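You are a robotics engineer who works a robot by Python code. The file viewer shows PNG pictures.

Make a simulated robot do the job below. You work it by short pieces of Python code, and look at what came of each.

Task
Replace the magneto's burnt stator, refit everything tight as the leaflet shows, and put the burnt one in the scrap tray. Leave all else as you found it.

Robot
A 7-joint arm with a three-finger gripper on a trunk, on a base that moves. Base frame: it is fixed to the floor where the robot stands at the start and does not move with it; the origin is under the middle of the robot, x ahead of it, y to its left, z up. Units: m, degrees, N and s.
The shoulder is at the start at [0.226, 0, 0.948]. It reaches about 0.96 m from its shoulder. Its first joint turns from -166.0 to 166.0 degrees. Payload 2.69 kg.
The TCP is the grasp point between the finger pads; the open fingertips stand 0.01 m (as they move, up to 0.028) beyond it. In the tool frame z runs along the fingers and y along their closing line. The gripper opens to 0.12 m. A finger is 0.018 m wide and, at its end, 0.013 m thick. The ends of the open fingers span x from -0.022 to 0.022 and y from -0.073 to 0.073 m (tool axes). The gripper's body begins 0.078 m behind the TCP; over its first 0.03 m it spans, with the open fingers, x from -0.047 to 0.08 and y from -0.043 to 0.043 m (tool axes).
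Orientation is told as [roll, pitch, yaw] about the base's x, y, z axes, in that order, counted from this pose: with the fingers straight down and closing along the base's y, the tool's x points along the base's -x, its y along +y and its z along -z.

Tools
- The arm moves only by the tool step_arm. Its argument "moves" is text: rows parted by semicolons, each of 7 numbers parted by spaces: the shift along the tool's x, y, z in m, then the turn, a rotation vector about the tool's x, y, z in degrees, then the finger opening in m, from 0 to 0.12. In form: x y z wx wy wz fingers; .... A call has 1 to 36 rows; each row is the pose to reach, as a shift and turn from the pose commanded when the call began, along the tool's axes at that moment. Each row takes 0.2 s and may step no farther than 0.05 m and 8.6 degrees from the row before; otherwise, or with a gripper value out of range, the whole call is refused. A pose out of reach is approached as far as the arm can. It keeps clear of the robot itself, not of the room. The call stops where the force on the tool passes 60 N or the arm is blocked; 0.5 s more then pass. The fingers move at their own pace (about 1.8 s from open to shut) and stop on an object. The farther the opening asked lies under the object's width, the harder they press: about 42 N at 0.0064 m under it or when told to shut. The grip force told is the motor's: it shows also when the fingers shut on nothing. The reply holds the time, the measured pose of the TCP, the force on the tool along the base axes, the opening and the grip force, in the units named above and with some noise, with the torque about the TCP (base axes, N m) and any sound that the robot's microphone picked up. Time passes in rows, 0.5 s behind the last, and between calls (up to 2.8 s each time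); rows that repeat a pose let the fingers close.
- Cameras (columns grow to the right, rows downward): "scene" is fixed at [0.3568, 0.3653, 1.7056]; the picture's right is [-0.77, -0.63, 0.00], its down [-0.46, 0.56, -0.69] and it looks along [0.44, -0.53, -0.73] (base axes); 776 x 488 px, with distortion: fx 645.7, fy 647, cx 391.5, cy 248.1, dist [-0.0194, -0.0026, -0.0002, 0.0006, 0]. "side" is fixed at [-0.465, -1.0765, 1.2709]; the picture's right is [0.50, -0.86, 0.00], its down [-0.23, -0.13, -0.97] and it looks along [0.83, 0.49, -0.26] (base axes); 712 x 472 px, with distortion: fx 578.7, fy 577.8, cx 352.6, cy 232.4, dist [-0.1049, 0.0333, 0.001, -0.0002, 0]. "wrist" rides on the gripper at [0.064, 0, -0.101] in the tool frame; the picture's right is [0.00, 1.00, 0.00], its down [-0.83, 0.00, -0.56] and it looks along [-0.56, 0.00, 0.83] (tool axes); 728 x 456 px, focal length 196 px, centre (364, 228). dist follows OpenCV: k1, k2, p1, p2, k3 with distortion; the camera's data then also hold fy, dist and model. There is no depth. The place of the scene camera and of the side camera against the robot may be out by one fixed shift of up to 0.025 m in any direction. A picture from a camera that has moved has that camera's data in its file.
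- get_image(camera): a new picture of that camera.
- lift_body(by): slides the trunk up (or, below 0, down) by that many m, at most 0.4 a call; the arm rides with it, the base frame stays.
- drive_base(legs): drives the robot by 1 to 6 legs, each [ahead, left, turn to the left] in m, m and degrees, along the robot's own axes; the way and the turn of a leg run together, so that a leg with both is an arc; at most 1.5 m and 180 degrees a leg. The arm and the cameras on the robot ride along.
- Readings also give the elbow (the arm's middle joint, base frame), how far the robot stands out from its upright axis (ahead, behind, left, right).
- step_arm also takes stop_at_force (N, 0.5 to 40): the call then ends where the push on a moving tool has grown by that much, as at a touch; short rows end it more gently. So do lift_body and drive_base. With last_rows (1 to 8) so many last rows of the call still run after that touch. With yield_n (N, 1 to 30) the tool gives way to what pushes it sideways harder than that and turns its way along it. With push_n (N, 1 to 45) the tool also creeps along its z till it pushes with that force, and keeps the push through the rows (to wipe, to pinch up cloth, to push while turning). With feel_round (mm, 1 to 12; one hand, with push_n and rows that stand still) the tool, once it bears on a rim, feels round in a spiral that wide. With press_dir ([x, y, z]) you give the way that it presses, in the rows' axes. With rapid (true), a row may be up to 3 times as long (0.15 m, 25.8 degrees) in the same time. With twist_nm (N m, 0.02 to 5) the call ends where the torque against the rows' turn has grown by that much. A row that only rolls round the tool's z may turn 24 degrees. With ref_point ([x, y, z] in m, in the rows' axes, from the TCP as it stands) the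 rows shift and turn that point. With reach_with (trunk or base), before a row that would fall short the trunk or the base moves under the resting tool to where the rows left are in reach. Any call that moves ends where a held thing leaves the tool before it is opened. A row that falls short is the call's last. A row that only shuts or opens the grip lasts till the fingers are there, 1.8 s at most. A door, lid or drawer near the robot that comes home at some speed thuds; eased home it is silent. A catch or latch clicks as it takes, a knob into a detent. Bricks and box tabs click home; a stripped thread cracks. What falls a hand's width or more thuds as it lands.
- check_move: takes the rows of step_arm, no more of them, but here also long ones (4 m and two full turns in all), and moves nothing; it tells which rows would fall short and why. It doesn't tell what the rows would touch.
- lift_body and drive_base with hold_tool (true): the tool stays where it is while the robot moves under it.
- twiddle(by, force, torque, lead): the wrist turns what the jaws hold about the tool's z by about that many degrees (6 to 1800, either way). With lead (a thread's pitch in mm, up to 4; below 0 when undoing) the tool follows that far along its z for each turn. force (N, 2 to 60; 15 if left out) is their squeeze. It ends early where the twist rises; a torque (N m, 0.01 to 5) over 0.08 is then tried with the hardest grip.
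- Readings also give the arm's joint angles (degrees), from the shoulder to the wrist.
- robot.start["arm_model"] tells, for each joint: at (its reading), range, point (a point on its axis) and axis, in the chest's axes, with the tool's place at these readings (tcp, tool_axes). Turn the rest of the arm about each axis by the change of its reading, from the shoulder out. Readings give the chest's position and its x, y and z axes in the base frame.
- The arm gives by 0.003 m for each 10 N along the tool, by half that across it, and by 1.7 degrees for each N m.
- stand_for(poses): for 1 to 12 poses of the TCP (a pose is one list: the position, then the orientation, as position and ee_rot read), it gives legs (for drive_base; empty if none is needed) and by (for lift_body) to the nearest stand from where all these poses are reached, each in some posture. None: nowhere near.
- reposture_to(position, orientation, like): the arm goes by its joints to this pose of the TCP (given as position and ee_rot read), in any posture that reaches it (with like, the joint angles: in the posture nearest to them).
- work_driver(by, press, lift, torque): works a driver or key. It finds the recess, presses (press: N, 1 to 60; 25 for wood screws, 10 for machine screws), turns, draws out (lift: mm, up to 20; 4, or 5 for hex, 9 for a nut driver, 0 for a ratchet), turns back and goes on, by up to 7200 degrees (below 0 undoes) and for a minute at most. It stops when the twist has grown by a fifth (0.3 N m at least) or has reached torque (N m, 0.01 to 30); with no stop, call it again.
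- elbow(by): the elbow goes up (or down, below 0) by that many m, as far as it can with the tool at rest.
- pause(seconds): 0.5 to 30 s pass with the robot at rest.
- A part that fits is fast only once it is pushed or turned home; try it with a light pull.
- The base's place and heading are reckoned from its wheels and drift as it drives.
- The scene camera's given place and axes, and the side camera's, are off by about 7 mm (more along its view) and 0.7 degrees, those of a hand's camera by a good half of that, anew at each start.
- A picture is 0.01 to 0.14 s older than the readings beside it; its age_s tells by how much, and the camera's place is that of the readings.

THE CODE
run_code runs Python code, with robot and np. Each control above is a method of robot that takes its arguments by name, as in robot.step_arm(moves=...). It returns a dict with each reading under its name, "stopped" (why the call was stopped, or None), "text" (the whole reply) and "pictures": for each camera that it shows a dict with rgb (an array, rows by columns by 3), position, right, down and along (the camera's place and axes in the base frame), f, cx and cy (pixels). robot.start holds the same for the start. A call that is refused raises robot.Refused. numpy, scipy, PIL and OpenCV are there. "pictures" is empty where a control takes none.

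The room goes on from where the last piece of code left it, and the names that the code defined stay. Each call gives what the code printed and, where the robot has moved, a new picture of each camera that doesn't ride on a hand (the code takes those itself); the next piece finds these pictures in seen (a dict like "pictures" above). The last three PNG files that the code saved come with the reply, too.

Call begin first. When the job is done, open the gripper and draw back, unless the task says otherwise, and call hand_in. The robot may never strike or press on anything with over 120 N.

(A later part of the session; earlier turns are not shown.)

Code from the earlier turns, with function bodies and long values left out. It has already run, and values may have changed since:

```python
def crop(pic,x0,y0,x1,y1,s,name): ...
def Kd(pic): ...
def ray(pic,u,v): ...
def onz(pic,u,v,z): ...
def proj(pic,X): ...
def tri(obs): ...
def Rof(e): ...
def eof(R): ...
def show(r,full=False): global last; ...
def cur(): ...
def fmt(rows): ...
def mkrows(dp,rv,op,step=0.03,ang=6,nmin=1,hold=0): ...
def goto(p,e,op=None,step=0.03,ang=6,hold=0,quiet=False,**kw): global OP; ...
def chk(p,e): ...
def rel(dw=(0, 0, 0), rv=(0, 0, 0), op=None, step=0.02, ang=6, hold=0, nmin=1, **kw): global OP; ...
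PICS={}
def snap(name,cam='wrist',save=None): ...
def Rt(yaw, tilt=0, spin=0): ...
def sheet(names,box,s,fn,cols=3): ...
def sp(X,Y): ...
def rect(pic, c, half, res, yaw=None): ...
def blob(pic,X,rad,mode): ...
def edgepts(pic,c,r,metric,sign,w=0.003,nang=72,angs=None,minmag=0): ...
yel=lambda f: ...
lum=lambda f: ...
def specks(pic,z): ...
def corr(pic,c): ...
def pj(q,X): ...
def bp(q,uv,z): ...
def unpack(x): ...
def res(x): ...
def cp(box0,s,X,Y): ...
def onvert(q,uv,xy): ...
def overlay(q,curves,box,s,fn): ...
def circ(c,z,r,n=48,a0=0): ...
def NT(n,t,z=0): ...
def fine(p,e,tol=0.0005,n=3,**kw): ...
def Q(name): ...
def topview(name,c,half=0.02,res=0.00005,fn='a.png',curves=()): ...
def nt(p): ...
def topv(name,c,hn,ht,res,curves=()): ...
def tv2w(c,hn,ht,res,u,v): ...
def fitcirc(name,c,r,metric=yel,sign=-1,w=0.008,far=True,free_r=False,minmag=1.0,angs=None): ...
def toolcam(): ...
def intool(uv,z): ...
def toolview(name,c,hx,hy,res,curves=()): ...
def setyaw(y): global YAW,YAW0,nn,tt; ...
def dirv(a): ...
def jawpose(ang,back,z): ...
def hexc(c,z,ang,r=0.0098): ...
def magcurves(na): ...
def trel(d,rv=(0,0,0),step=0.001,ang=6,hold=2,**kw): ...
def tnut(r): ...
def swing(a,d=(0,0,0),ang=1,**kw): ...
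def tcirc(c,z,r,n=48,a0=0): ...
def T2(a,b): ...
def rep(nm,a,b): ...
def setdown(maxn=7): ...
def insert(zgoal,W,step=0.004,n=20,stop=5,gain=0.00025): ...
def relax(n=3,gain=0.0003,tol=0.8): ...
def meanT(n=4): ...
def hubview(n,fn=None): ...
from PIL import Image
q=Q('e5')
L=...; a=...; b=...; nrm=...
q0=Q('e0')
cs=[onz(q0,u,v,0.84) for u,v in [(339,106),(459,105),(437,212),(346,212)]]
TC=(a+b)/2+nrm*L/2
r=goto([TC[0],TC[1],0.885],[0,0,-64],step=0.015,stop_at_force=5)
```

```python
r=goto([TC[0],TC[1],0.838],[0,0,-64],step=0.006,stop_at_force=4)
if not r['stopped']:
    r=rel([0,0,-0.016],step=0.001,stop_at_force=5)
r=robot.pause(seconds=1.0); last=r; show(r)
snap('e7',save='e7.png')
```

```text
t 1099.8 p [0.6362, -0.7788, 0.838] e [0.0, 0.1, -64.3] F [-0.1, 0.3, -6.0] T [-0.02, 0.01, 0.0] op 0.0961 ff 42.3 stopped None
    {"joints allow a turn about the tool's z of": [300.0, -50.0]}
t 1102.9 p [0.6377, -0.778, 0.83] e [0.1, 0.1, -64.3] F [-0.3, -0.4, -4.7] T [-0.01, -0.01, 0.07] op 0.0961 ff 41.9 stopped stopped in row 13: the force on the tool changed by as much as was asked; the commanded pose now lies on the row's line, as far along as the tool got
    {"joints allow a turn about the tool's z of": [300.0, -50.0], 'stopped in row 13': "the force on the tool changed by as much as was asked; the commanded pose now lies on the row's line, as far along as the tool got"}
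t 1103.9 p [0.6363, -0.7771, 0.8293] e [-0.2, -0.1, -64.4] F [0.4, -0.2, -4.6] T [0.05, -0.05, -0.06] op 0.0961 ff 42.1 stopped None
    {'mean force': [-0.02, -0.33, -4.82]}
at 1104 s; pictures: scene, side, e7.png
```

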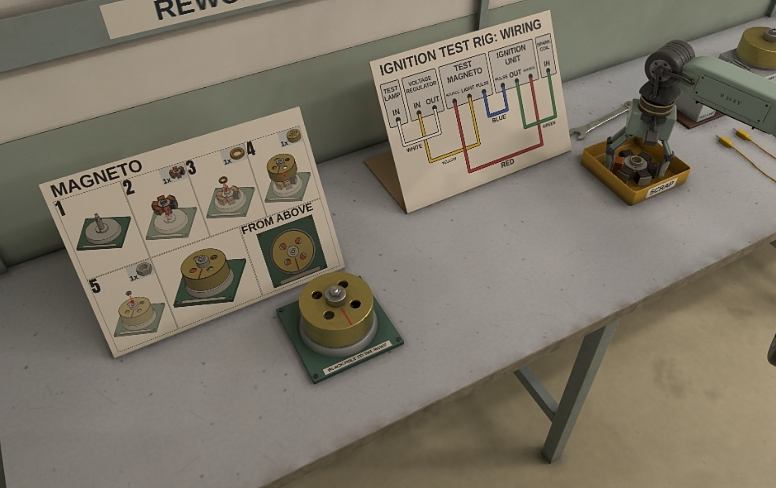

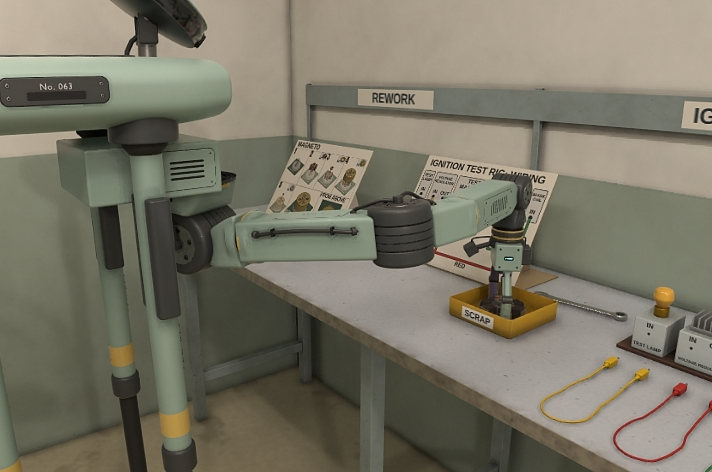

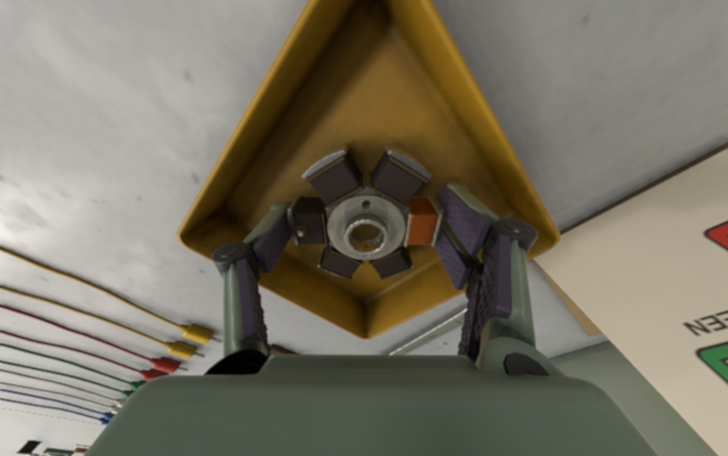

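```python
for i in range(5):
    r=rel([0,0,-0.0006],hold=3)
    fz=r['mean force'][2] if 'mean force' in r else r['force'][2]
    if fz>-1.2: break
r=rel([0,0,0],op=0.100,hold=3)
r=rel([0,0,0],op=0.110,hold=3)
snap('e8',save='e8.png')
r=rel([0,0,0.05],step=0.006,stop_at_force=4)
if not r['stopped']:
    r=rel([0,0,0.09],step=0.02)
snap('e9',save='e9.png')
```

```text
t 1104.7 p [0.6363, -0.7772, 0.8292] e [-0.1, 0.0, -64.3] F [-0.6, -0.2, -3.1] T [0.1, -0.08, 0.03] op 0.0961 ff 42.1 stopped None
    {'mean force': [-0.6, 0.35, -2.94], "joints allow a turn about the tool's z of": [300.0, -50.0]}
t 1105.6 p [0.6363, -0.7772, 0.829] e [0.0, 0.1, -64.3] F [-1.2, 0.8, -0.9] T [0.14, -0.23, 0.04] op 0.0961 ff 41.4 stopped None
    {'mean force': [-0.44, 0.2, -1.24], "joints allow a turn about the tool's z of": [300.0, -50.0]}
t 1106.5 p [0.6363, -0.7772, 0.829] e [0.0, 0.1, -64.4] F [-0.4, 0.3, -0.6] T [0.16, -0.18, -0.01] op 0.0961 ff 41.5 stopped None
    {'mean force': [-0.56, -0.31, -0.36], "joints allow a turn about the tool's z of": [300.0, -50.0]}
t 1108.1 p [0.6363, -0.7773, 0.829] e [0.1, 0.1, -64.4] F [-0.7, -0.1, -0.6] T [-0.01, 0.03, -0.02] op 0.1004 ff 0.1 stopped None
    {'mean force': [-0.04, -0.04, -0.72], "joints allow a turn about the tool's z of": [300.0, -50.0]}
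t 1109.3 p [0.6362, -0.7772, 0.829] e [0.1, 0.1, -64.4] F [0.8, -0.3, 0.0] T [0.02, 0.0, -0.01] op 0.1105 ff 0.0 stopped None
    {'mean force': [-0.22, -0.14, -0.28], "joints allow a turn about the tool's z of": [300.0, -50.0]}
t 1112.0 p [0.6372, -0.7767, 0.8785] e [-0.4, 0.1, -64.3] F [-0.3, -0.6, -0.3] T [0.0, 0.01, 0.0] op 0.1105 ff 0.0 stopped None
    {"joints allow a turn about the tool's z of": [300.0, -50.0]}
t 1113.3 p [0.6377, -0.7779, 0.9687] e [-0.4, 0.1, -64.2] F [-0.2, 0.5, 0.4] T [-0.06, 0.01, 0.01] op 0.1105 ff 0.0 stopped None
    {"joints allow a turn about the tool's z of": [300.0, -50.0]}
at 1113 s; pictures: scene, side, e8.png, e9.png
```

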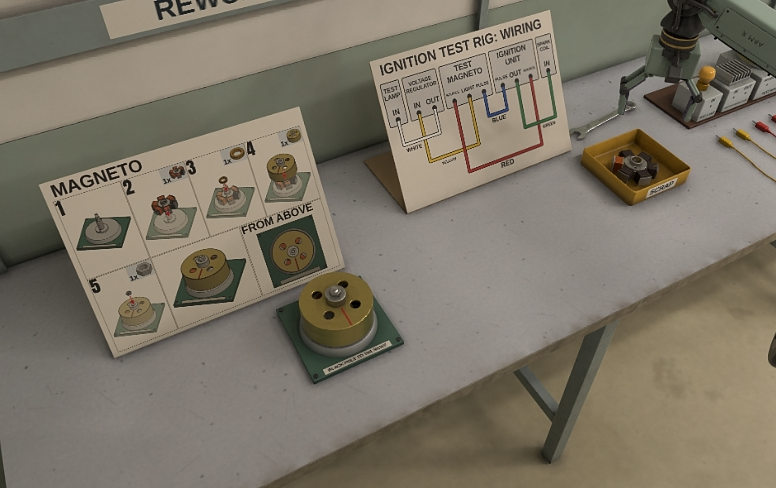

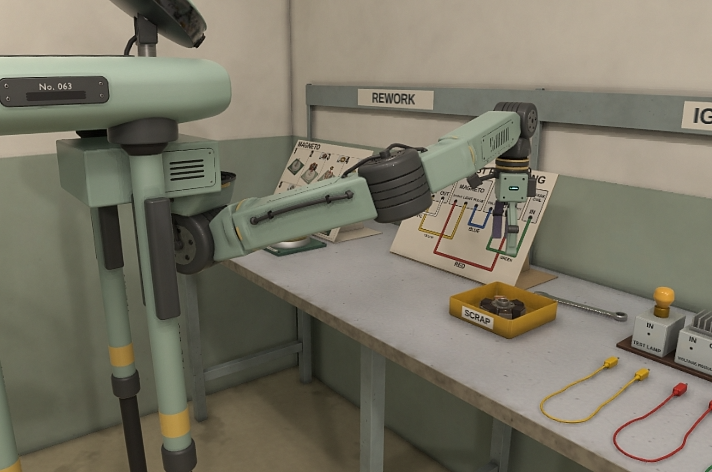

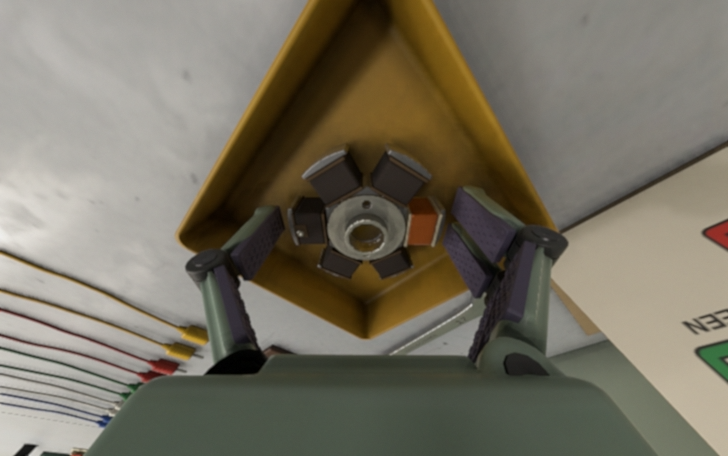

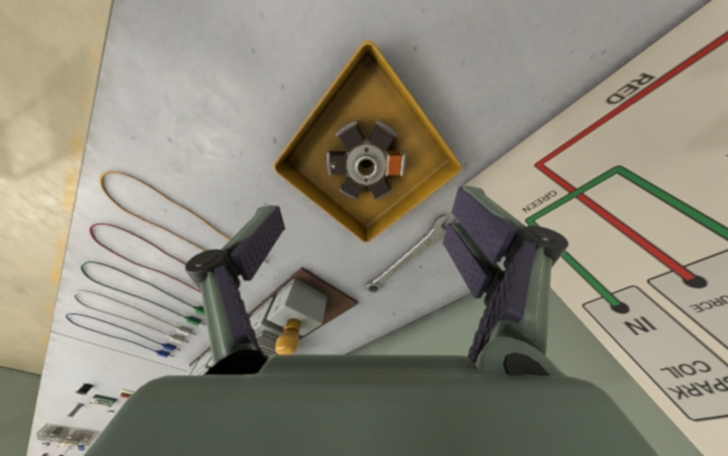

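```python
r=goto(NT(0.76,-0.33,1.03),[0,0,-40],step=0.03,op=0.12)
chk(NT(0.76,0.21,1.0),[0,0,-19])
r=goto(NT(0.74,0.0,1.03),[0,0,-19],step=0.03)
r=goto(NT(0.775,0.215,0.985),[0,0,-19],step=0.025,stop_at_force=8)
snap('f1',save='f1.png')
crop(PICS['f1'],250,60,490,300,4,'c1.png')
Image.fromarray(PICS['leaf2']['rgb']).save('ref_leaf.png')
```

```text
t 1115.4 p [0.5911, -0.5799, 1.0284] e [-0.3, -0.6, -40.2] F [0.3, 0.0, -1.2] T [-0.04, -0.01, -0.01] op 0.12 ff 0.2 stopped None
    {"joints allow a turn about the tool's z of": [60.0, -60.0]}
every row is in reach
t 1118.3 p [0.6909, -0.261, 1.0325] e [0.5, 0.1, -18.9] F [0.0, -0.2, 0.1] T [-0.01, -0.01, -0.01] op 0.12 ff 0.1 stopped None
    {"joints allow a turn about the tool's z of": [280.0, -70.0]}
t 1127.5 p [0.8015, -0.0765, 0.986] e [0.0, 0.3, -18.9] F [-0.6, -0.7, -0.5] T [-0.02, 0.02, 0.02] op 0.12 ff 0.0 stopped None
    {"joints allow a turn about the tool's z of": [290.0, -60.0]}
at 1127 s; pictures: scene, side, f1.png, c1.png, ref_leaf.png
```

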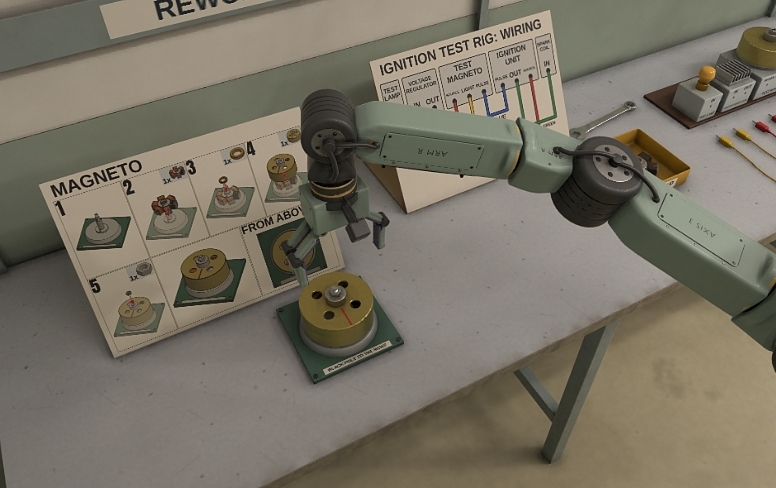

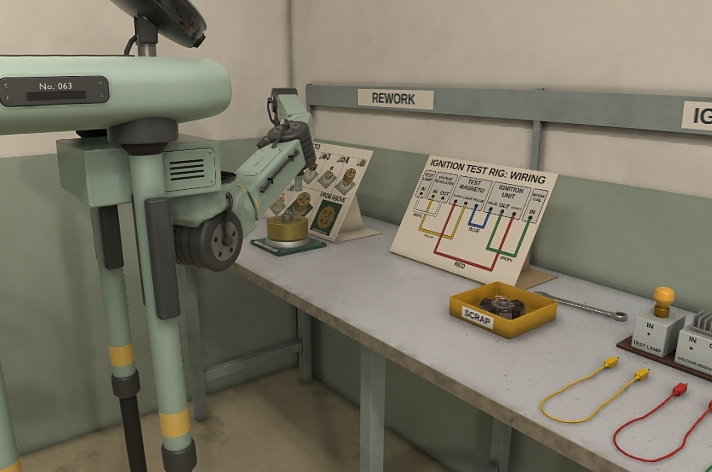

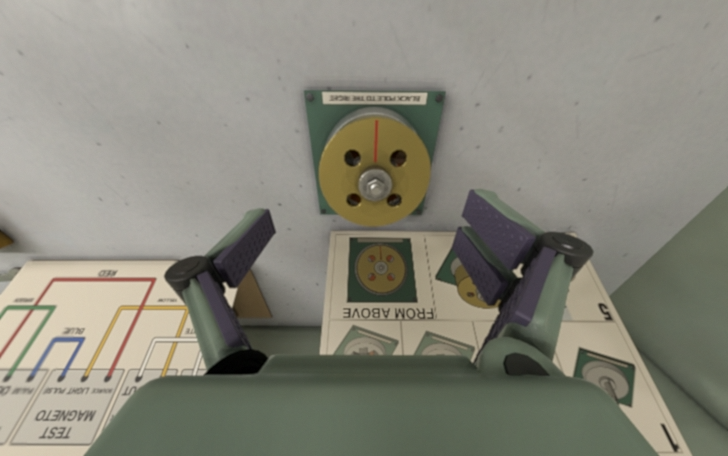

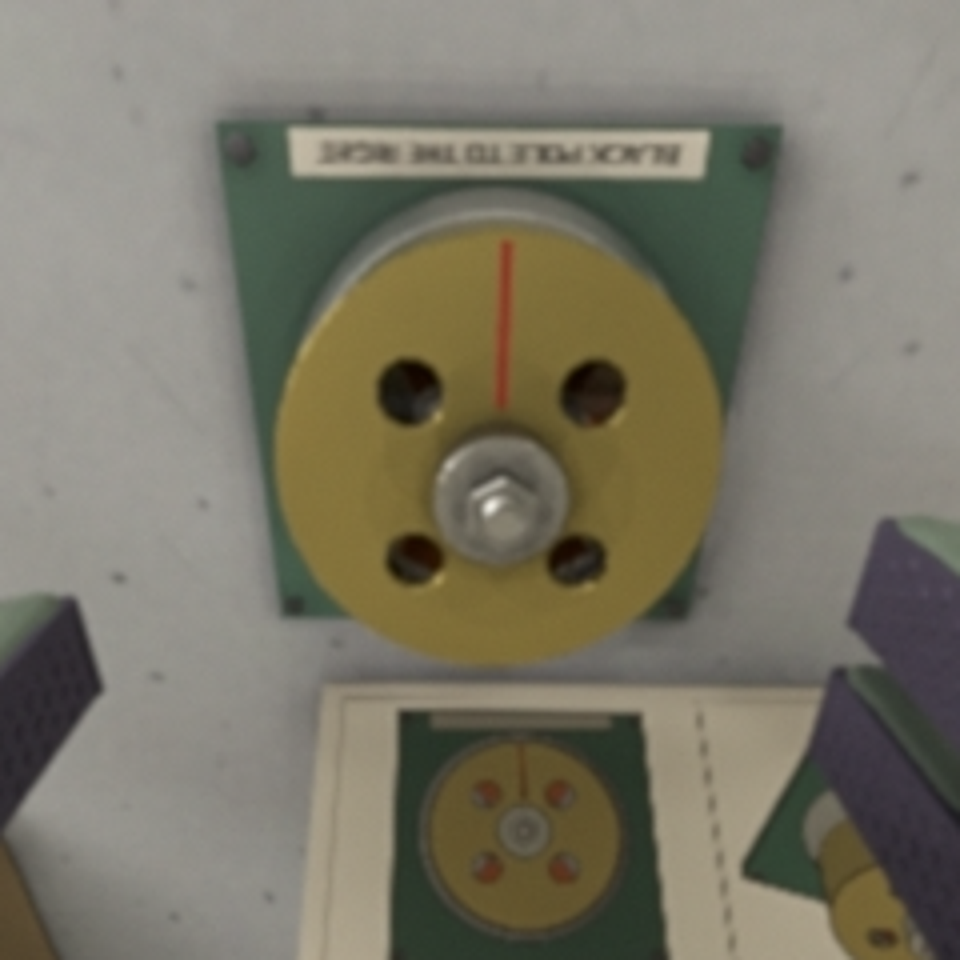

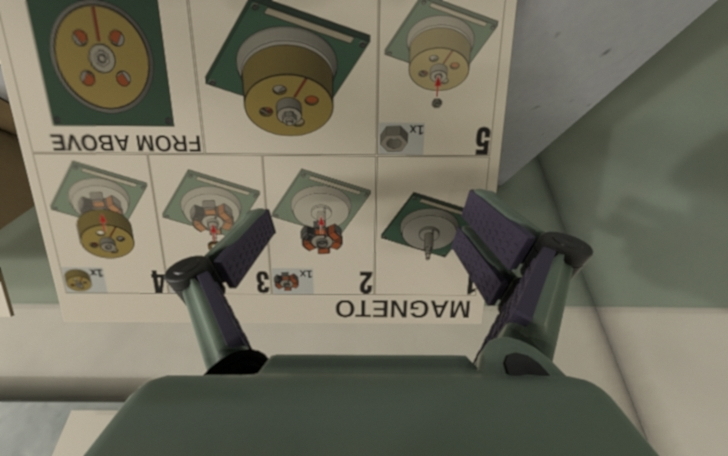

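```python
r=goto(NT(0.70,0.0,1.06),[0,0,-19],step=0.03)
r=goto(NT(0.68,-0.22,1.08),[0,0,-19],step=0.03)
r=robot.drive_base(legs=[[-0.15,0,0]]); last=r; show(r)
snap('fin_s','scene'); snap('fin_sd','side')
import cv2
s0=robot.start['pictures']['scene']['rgb']; s1=PICS['fin_s']['rgb']
def up(a,b,s): 
    x0,y0,x1,y1=b; return cv2.resize(a[y0:y1,x0:x1],None,fx=s,fy=s,interpolation=cv2.INTER_CUBIC)
Image.fromarray(np.hstack([up(s0,(260,255,420,395),5),up(s1,(260,255,420,395),5)])).save('c1.png')
d=np.abs(cv2.GaussianBlur(s0,(3,3),0).astype(int)-cv2.GaussianBlur(s1,(3,3),0).astype(int)).max(2)
Image.fromarray(np.vstack([s0,np.dstack([np.clip(d*3,0,255).astype(np.uint8)]*3)])).save('c2.png')
d0=robot.start['pictures']['side']['rgb']; d1=PICS['fin_sd']['rgb']
Image.fromarray(np.hstack([up(d0,(240,195,340,265),7),up(d1,(240,195,340,265),7)])).save('c3.png')
```

```text
t 1129.5 p [0.6543, -0.2498, 1.0586] e [0.2, -0.2, -18.9] F [-0.2, -0.8, -0.4] T [-0.02, 0.01, -0.01] op 0.12 ff 0.1 stopped None
    {"joints allow a turn about the tool's z of": [270.0, -80.0]}
t 1131.6 p [0.5547, -0.4491, 1.0809] e [0.1, -0.2, -18.9] F [-0.5, -0.6, 0.9] T [-0.04, -0.01, 0.03] op 0.12 ff 0.1 stopped None
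    {"joints allow a turn about the tool's z of": [290.0, -60.0]}
t 1133.2 p [0.4166, -0.3969, 1.0819] e [-0.1, -0.2, -18.9] F [0.2, 0.5, -0.7] T [0.03, -0.02, 0.0] op 0.12 ff 0.0 stopped None
at 1133 s; pictures: scene, side, c1.png, c2.png, c3.png
```

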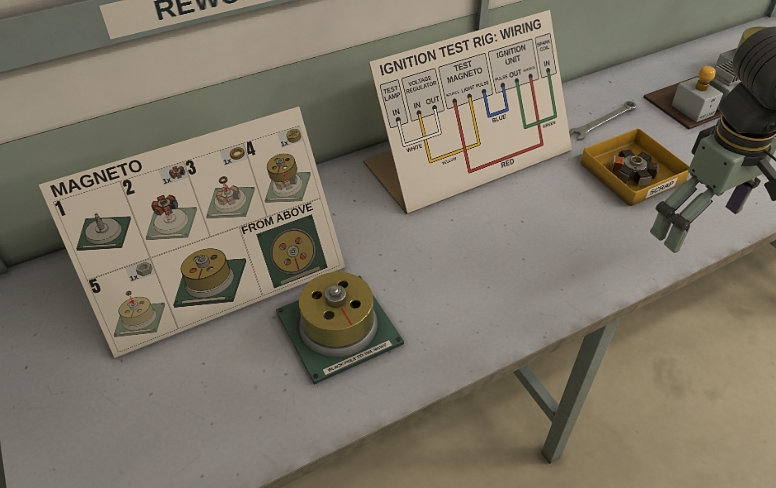

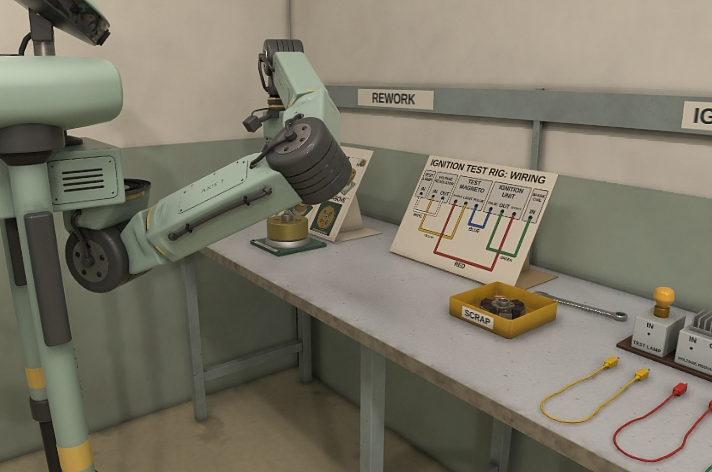

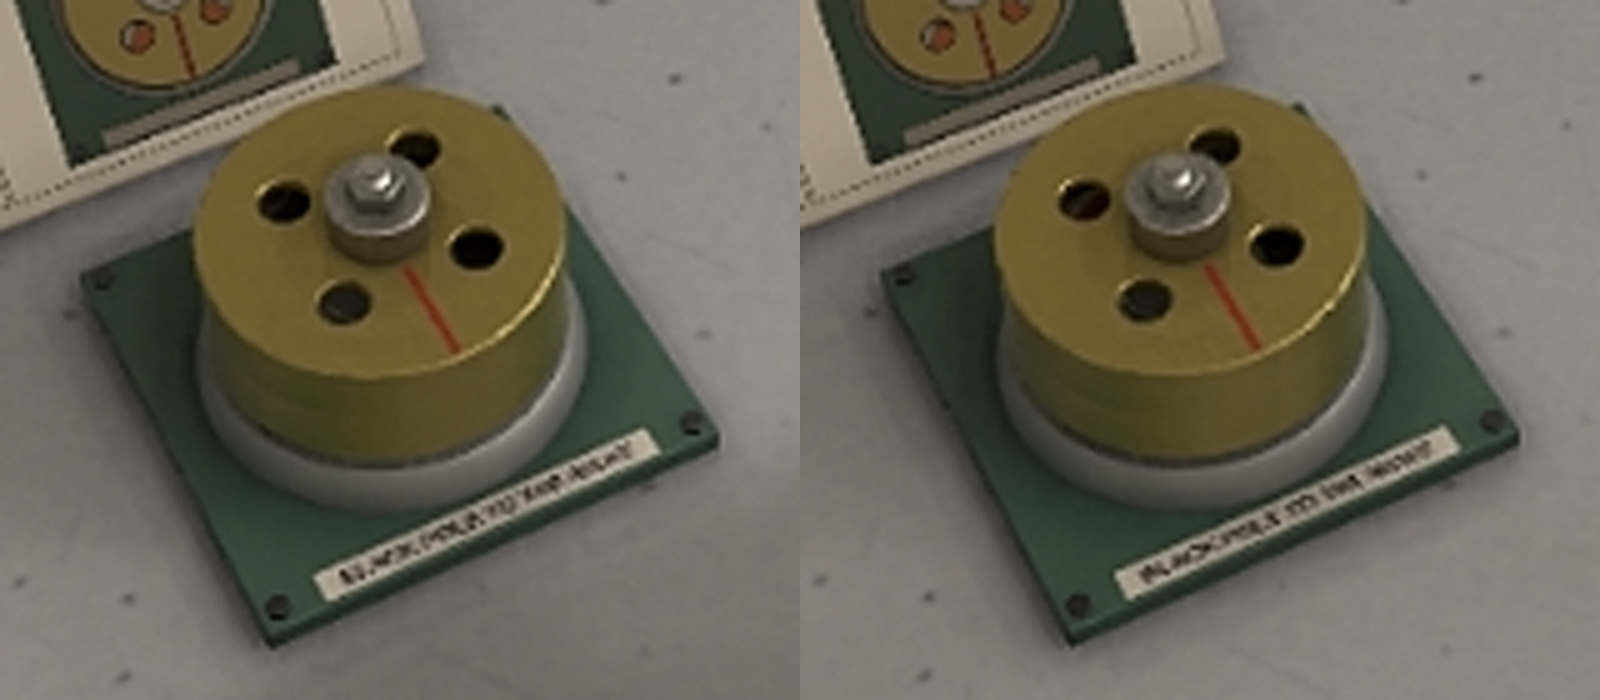

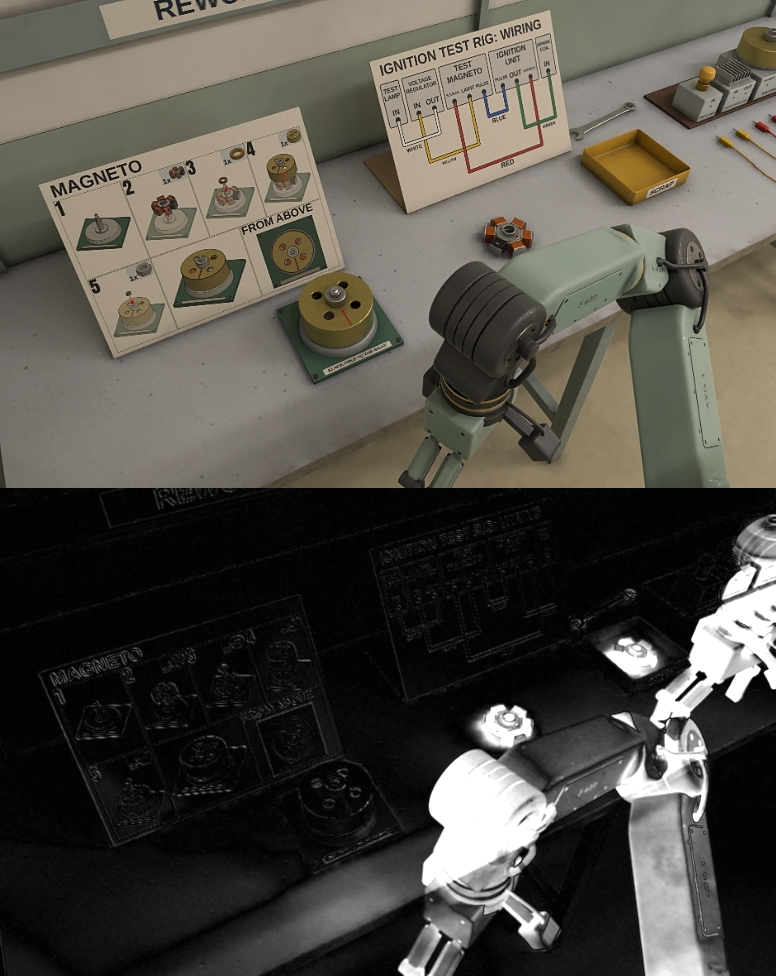

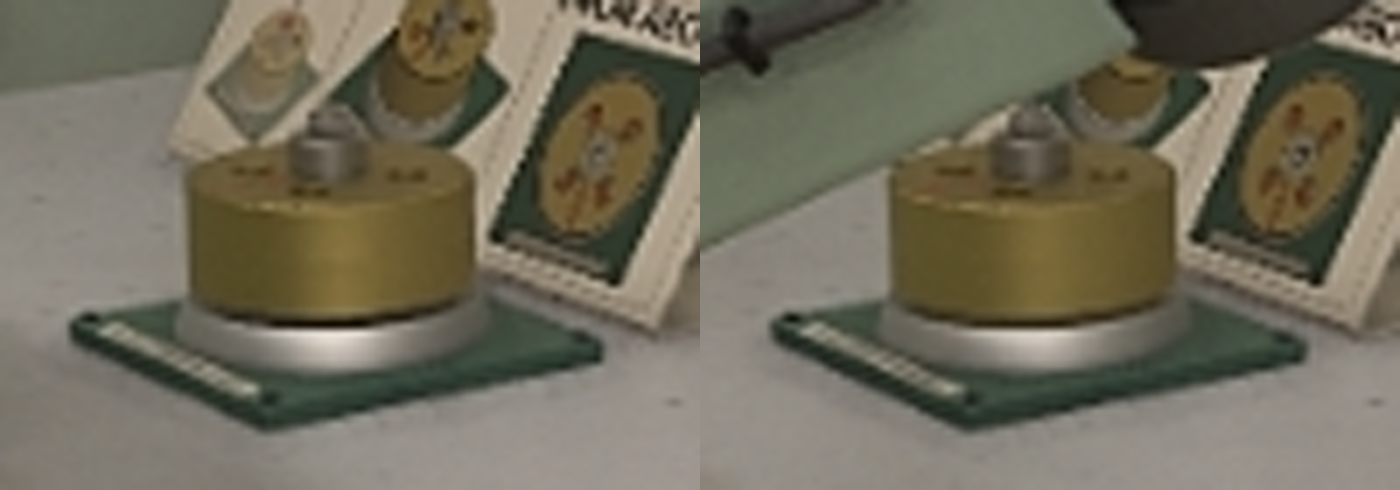

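Request:
hand_in()

```text
Handed in.
```

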